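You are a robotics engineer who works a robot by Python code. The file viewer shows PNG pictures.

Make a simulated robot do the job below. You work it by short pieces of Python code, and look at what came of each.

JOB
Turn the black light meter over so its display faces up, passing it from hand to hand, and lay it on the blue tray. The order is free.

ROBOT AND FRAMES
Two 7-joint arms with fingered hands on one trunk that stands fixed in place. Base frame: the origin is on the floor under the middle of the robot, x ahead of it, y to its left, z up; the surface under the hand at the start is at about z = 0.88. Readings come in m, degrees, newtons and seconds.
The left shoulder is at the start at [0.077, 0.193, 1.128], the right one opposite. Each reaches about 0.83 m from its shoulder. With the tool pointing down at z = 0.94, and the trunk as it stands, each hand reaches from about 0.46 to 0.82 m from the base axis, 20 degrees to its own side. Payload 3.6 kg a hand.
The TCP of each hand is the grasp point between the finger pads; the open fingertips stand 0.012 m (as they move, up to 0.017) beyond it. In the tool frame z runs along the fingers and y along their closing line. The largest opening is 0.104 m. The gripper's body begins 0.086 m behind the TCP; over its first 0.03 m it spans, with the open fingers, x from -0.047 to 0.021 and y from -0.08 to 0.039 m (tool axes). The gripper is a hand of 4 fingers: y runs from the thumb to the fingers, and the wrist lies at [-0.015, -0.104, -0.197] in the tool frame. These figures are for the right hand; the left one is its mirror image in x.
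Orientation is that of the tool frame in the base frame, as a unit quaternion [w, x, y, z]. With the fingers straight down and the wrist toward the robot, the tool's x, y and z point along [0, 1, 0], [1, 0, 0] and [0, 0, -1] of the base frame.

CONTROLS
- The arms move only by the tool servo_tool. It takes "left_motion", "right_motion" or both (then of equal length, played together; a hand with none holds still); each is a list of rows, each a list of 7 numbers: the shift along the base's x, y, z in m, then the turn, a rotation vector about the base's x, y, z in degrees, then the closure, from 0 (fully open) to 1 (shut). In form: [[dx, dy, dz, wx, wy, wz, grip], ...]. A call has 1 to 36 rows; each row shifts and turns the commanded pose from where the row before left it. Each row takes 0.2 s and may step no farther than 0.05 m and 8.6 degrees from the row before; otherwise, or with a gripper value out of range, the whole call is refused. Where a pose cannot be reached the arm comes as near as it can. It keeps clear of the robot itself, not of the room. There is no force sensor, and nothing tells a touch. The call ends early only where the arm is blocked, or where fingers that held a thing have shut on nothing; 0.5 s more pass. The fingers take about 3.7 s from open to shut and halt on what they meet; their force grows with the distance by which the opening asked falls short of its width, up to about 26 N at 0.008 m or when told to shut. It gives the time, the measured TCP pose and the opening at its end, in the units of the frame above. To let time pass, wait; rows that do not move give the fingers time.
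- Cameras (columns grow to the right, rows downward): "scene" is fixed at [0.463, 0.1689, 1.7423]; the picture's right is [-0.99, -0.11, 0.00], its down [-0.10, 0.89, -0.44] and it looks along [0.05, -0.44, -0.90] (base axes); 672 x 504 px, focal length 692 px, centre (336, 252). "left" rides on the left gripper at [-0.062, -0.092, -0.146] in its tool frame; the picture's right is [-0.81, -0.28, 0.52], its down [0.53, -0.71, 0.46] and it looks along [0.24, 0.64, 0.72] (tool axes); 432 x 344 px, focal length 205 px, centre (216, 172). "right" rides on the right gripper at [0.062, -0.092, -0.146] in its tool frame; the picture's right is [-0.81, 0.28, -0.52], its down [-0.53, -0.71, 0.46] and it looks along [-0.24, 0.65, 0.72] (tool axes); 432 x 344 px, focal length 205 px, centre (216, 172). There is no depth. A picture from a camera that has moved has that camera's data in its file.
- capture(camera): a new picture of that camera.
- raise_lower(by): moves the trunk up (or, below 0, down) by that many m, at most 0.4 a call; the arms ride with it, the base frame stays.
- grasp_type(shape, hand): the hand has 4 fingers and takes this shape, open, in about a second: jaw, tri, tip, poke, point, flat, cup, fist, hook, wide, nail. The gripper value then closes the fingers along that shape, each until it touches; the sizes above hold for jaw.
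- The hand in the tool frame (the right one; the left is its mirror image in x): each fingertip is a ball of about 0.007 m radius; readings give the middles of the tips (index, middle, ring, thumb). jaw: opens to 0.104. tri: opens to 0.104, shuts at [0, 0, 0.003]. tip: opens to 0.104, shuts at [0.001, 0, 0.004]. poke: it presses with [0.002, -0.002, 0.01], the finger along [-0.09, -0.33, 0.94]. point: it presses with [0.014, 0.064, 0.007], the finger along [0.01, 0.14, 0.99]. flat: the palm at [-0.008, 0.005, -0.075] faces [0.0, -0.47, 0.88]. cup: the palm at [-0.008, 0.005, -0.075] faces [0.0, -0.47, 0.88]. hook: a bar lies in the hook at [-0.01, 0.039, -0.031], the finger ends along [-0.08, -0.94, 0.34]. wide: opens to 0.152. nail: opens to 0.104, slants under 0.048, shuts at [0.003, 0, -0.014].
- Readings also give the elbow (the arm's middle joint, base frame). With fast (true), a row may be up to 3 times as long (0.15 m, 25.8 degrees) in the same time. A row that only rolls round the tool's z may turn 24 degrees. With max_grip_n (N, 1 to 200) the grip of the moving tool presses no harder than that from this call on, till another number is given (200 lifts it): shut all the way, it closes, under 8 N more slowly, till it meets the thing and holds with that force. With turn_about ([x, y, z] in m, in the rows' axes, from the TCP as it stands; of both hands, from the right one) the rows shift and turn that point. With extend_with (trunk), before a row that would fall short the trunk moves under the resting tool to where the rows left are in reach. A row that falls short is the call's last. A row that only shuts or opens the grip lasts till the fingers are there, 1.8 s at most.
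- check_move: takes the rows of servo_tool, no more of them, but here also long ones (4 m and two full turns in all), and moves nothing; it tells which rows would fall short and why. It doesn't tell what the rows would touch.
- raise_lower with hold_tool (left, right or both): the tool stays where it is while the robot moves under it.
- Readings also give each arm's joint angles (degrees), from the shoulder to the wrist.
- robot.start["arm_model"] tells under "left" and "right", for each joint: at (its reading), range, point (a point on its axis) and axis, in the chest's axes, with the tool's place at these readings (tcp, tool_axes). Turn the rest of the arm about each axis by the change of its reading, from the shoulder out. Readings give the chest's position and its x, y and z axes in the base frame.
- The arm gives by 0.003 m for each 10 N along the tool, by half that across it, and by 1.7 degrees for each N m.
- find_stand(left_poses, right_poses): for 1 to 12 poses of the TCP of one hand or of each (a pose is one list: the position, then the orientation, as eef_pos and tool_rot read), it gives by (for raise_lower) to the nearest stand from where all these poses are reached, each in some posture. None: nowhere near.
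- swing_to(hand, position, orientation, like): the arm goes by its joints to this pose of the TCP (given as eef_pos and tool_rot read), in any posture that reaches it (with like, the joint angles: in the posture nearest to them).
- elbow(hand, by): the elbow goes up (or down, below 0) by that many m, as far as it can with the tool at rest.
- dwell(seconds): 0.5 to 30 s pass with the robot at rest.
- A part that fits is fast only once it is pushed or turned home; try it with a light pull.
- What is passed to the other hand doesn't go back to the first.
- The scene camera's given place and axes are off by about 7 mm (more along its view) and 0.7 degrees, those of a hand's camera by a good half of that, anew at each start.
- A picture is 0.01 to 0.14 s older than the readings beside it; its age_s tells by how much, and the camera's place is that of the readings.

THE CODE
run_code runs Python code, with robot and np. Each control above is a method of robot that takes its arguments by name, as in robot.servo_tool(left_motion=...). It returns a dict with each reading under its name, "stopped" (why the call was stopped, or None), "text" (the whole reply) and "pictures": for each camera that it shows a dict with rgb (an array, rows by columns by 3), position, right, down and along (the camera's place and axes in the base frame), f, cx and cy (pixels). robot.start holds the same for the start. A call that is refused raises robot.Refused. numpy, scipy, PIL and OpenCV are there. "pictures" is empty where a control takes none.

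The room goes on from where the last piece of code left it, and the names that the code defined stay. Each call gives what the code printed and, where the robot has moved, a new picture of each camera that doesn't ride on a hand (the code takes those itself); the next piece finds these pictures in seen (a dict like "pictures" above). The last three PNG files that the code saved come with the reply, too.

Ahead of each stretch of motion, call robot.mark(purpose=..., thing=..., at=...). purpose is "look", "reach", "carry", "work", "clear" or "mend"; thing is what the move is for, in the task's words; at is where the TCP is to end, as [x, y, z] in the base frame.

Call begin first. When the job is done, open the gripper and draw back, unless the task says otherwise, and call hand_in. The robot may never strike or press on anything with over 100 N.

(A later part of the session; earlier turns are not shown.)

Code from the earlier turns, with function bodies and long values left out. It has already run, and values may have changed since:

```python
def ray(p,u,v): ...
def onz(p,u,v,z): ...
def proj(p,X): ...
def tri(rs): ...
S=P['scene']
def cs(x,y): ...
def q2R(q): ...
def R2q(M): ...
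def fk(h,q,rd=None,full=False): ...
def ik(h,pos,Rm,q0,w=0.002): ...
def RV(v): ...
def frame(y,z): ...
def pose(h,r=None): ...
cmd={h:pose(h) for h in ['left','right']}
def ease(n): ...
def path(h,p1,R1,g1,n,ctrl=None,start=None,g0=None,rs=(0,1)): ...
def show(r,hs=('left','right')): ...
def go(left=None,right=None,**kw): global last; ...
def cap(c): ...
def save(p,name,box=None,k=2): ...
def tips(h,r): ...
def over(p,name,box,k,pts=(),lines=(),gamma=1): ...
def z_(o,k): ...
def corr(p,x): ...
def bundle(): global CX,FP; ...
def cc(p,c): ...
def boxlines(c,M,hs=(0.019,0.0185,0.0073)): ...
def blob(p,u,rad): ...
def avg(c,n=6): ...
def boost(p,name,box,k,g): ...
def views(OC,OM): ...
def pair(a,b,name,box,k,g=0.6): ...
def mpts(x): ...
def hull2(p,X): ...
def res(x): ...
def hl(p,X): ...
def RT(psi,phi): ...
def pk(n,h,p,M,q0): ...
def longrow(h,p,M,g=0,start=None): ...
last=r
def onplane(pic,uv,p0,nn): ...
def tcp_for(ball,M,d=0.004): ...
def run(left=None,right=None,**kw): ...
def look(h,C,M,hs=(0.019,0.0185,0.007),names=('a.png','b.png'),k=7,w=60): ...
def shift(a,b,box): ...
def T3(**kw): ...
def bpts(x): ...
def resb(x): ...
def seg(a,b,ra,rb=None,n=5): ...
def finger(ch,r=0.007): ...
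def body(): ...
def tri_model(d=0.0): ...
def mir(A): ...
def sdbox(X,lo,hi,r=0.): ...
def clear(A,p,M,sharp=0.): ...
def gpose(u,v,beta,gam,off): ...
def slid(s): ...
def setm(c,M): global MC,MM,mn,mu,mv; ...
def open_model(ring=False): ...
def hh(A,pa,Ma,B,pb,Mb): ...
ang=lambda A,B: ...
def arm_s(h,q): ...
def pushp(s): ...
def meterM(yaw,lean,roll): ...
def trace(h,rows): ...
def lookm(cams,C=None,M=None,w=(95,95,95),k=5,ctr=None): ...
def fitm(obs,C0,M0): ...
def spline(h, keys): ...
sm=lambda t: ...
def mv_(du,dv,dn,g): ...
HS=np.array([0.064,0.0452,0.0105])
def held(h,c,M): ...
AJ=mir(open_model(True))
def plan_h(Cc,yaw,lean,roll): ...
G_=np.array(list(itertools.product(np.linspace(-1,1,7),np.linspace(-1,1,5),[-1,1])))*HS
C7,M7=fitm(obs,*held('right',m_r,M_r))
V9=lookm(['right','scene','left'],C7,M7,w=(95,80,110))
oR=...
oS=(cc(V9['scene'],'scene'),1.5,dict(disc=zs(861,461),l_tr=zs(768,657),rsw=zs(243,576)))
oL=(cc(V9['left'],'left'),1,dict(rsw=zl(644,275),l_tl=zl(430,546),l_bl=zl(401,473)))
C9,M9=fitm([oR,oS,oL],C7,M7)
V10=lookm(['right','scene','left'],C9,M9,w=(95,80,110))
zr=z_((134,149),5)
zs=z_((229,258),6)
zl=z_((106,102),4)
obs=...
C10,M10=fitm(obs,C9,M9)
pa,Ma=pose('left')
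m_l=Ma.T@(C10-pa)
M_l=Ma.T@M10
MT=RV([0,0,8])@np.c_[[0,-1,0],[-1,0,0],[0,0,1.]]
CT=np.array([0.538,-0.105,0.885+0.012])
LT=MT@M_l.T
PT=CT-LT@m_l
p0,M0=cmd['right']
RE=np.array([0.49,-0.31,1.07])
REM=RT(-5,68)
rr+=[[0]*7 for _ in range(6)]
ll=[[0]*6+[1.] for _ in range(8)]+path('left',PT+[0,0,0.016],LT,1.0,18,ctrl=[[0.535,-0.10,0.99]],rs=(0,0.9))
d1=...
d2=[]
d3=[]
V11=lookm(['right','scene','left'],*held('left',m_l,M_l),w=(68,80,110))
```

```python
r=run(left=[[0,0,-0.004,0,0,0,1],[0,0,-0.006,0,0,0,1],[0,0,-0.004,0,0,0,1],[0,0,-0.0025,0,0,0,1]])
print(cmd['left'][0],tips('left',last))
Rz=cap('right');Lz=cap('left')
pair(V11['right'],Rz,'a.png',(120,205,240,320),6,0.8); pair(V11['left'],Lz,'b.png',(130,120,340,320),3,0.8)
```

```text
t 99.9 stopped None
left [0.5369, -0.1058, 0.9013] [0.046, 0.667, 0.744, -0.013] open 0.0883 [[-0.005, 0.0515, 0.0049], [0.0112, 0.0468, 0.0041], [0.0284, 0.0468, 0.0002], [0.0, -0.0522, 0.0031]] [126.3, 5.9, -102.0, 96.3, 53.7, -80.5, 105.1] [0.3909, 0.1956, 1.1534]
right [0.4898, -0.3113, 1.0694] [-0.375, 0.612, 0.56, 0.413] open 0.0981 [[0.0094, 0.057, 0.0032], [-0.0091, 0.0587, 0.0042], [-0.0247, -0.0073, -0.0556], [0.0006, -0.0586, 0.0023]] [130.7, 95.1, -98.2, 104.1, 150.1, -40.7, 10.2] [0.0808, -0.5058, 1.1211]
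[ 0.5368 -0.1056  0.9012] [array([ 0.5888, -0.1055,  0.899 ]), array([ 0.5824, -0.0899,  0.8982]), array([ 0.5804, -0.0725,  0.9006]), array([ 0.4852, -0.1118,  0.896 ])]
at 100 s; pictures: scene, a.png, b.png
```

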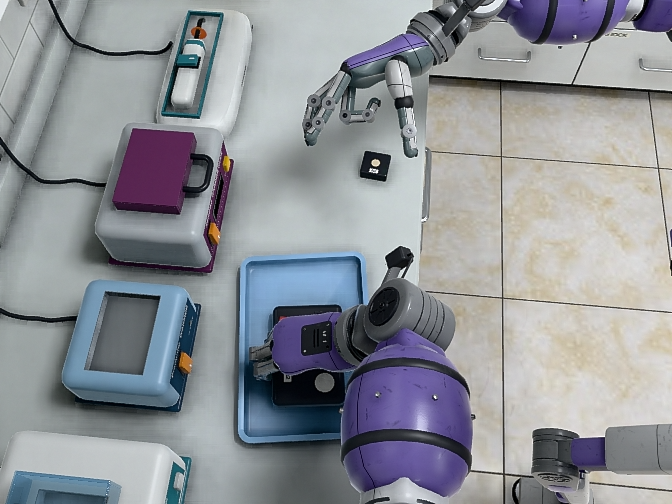

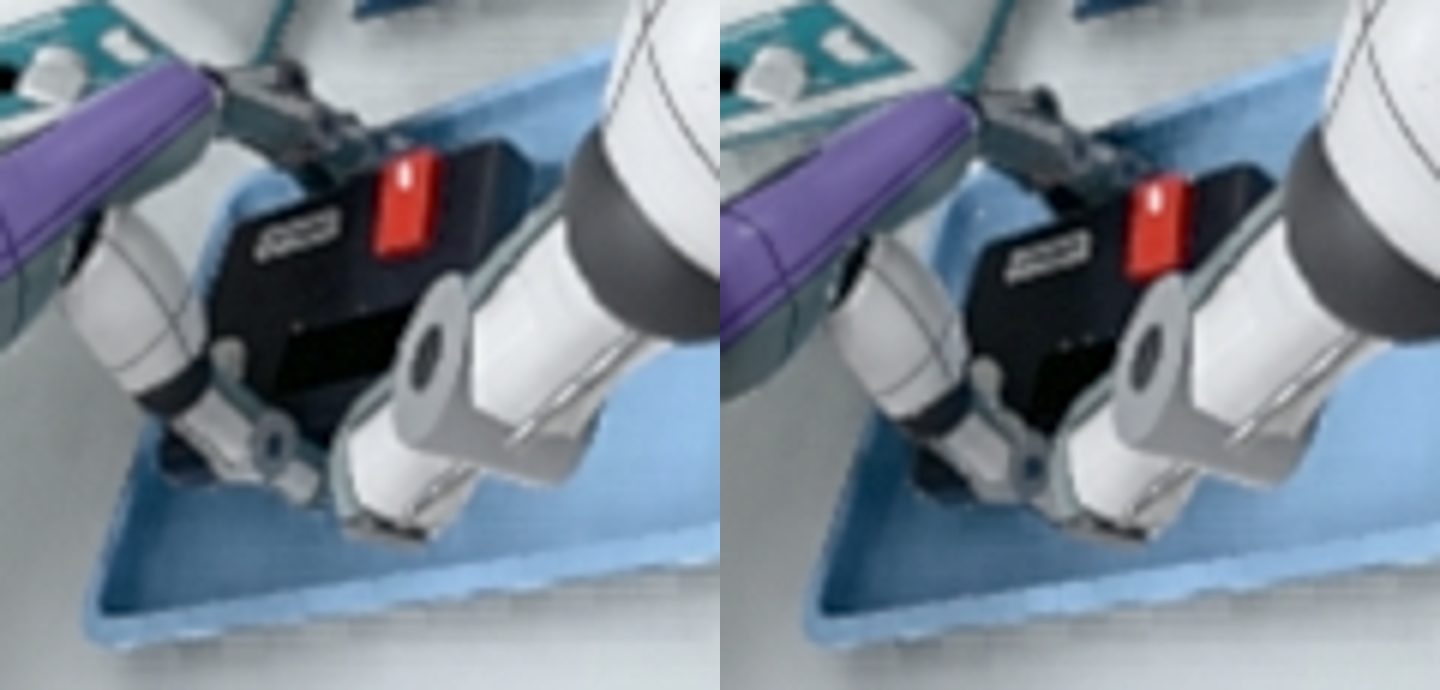

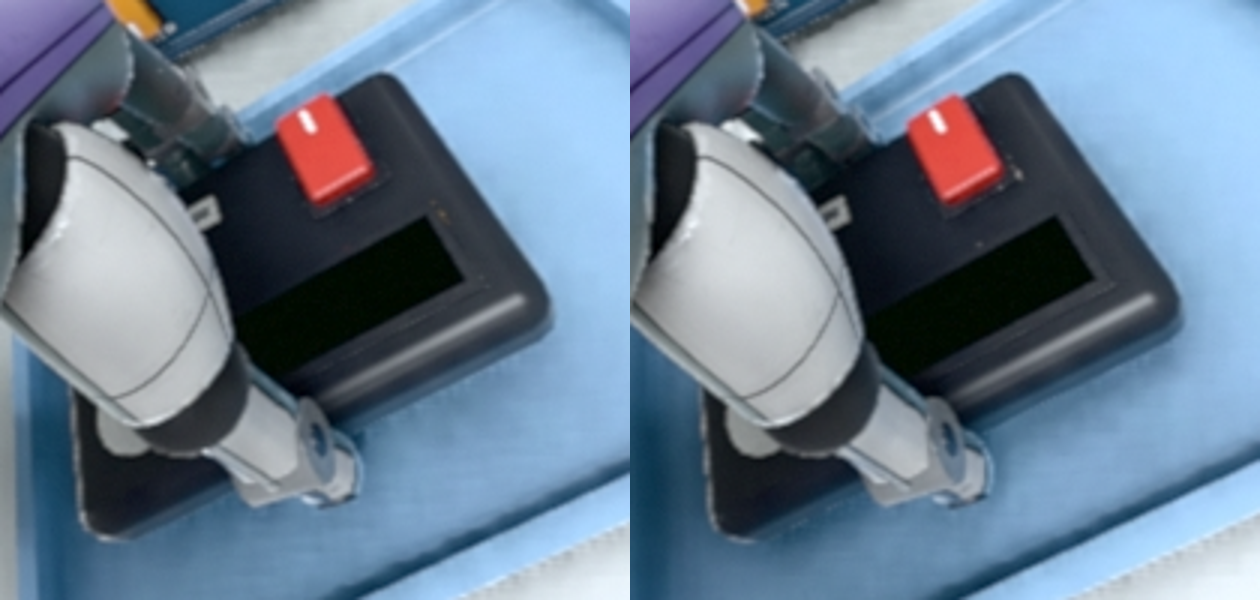

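```python
r=run(left=[[0,0,-0.002,0,0,0,1]])
E=np.array([0.50,0.13,1.07]); p0=cmd['left'][0]
robot.mark(purpose='clear',thing='black light meter',at=list(map(float,E)))
ll=[[0,0,0,0,0,0,0.]]+path('left',E,RT(0,0),0.0,12,ctrl=[p0+[0,0,0.10],[0.53,-0.07,1.05]],g0=0.)
r=run(left=ll)
SE=cap('scene');RE_=cap('right');LE=cap('left')
pair(S,SE,'a.png',(0,0,440,504),2,1.0); save(RE_,'b.png',(80,130,300,344),4); save(LE,'c.png',None,2)
q=cc(SE,'scene'); print('block moved',onz(q,*blob(SE,(375.5,162.5),6).mean(0),0.8945)-onz(q,*blob(S,(377.2,159.3),6).mean(0),0.8945))
```

```text
t 103.1 stopped None
left [0.5373, -0.1051, 0.8997] [0.046, 0.667, 0.743, -0.014] open 0.0883 [[-0.005, 0.0515, 0.0049], [0.0112, 0.0468, 0.0041], [0.0284, 0.0468, 0.0002], [0.0004, -0.0527, 0.0026]] [126.2, 5.9, -102.0, 96.1, 53.7, -80.4, 105.0] [0.3892, 0.1985, 1.1492]
right [0.4896, -0.3112, 1.0694] [-0.375, 0.612, 0.56, 0.413] open 0.0981 [[0.0094, 0.057, 0.0032], [-0.0091, 0.0587, 0.0042], [-0.0247, -0.0073, -0.0556], [0.0006, -0.0586, 0.0023]] [130.7, 95.1, -98.2, 104.1, 150.1, -40.7, 10.2] [0.0808, -0.5058, 1.1211]
t 107.2 stopped None
left [0.501, 0.1292, 1.0702] [0.001, 0.707, 0.707, 0.001] open 0.0956 [[-0.0061, 0.0578, 0.0034], [0.0123, 0.0575, 0.0048], [0.0276, 0.0595, 0.0], [0.0, -0.0598, 0.0011]] [143.7, 48.8, -88.7, 120.1, 76.9, -86.5, 71.6] [0.2847, 0.4081, 1.2166]
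right [0.4897, -0.3111, 1.0694] [-0.375, 0.612, 0.56, 0.413] open 0.0981 [[0.0094, 0.057, 0.0032], [-0.0091, 0.0587, 0.0042], [-0.0247, -0.0073, -0.0556], [0.0006, -0.0586, 0.0023]] [131.8, 95.1, -99.3, 104.1, 150.0, -40.7, 10.2] [0.0808, -0.5058, 1.1211]
block moved [0.0018 0.0064 0.    ]
at 108 s; pictures: scene, a.png, b.png, c.png
```

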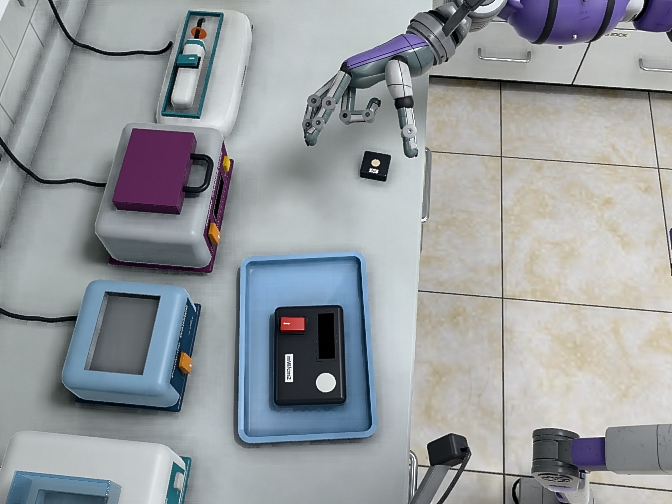

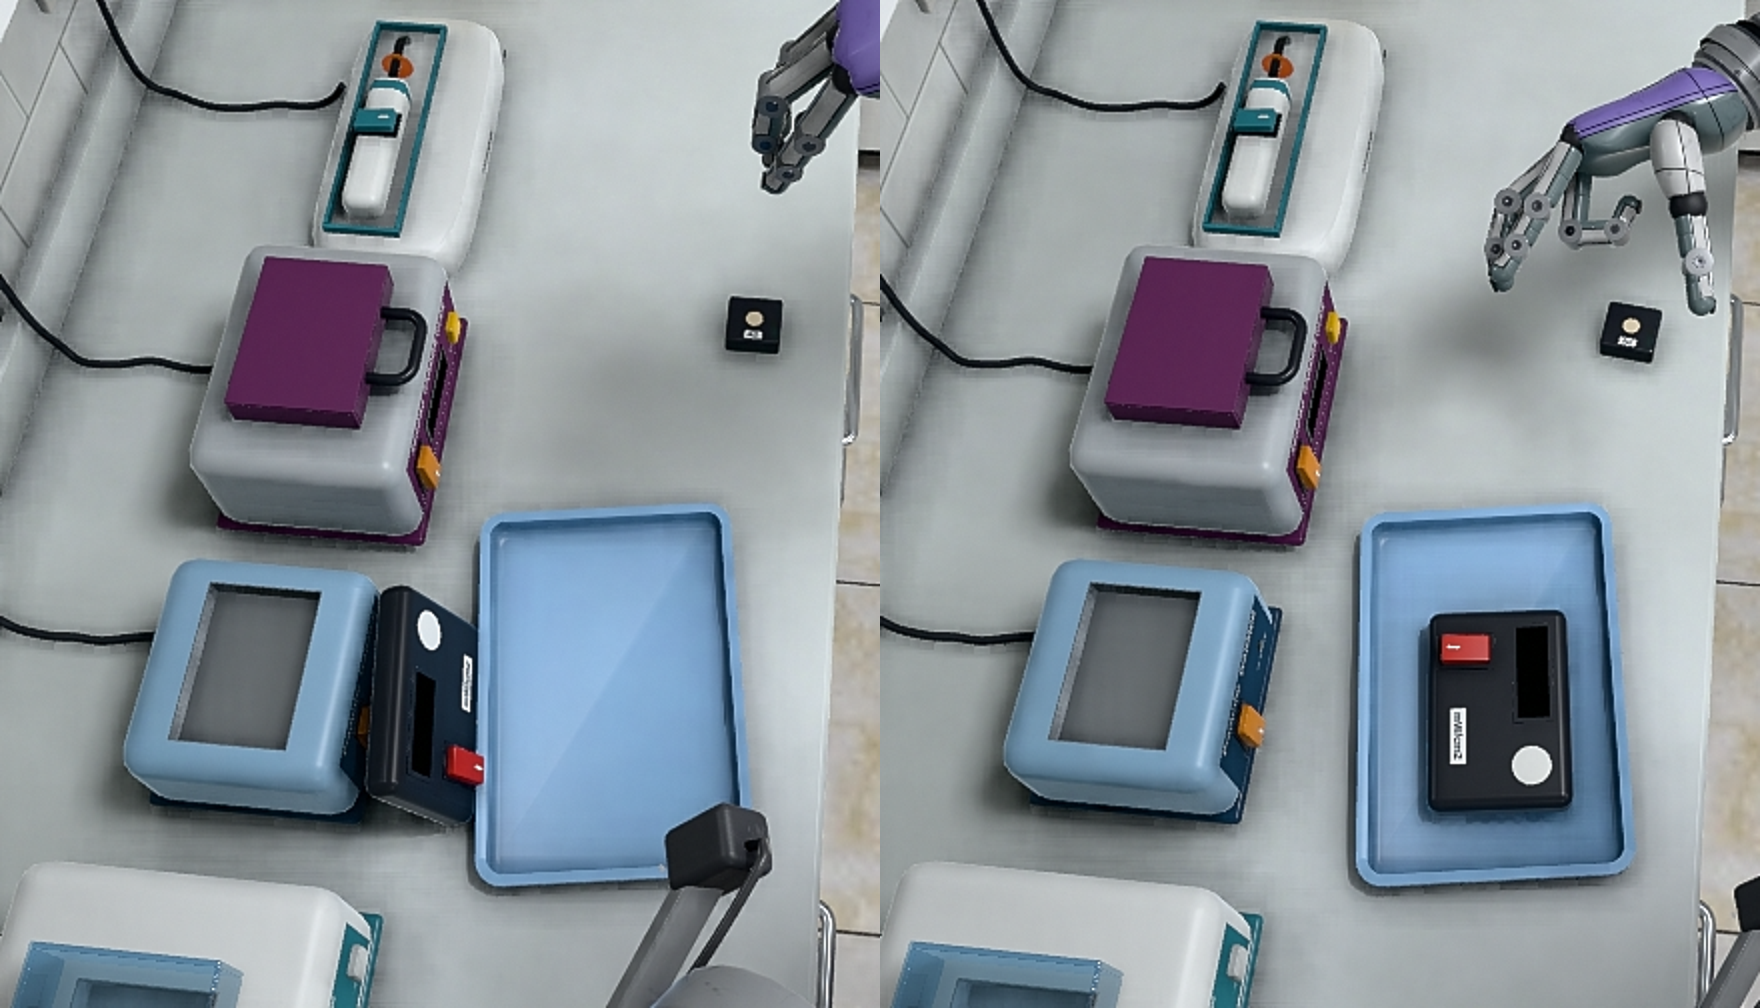

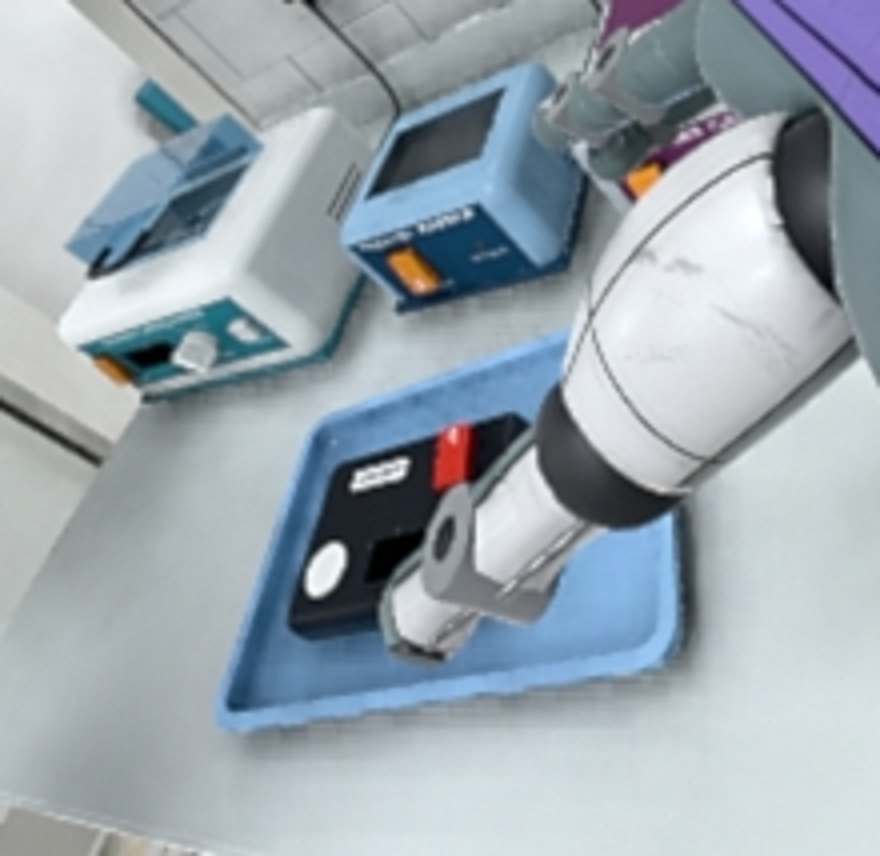

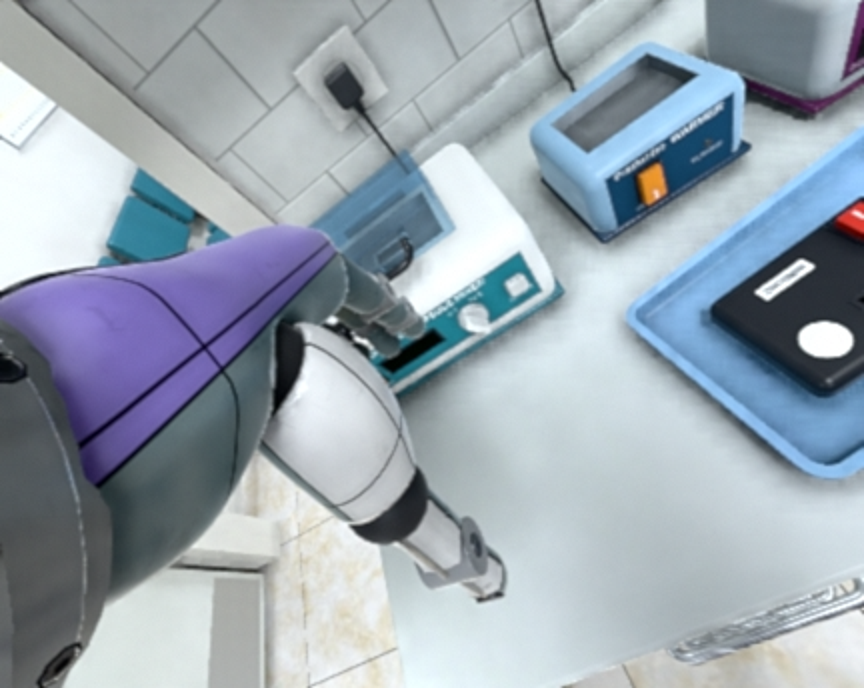

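Request:
hand_in()

```text
Handed in.
```

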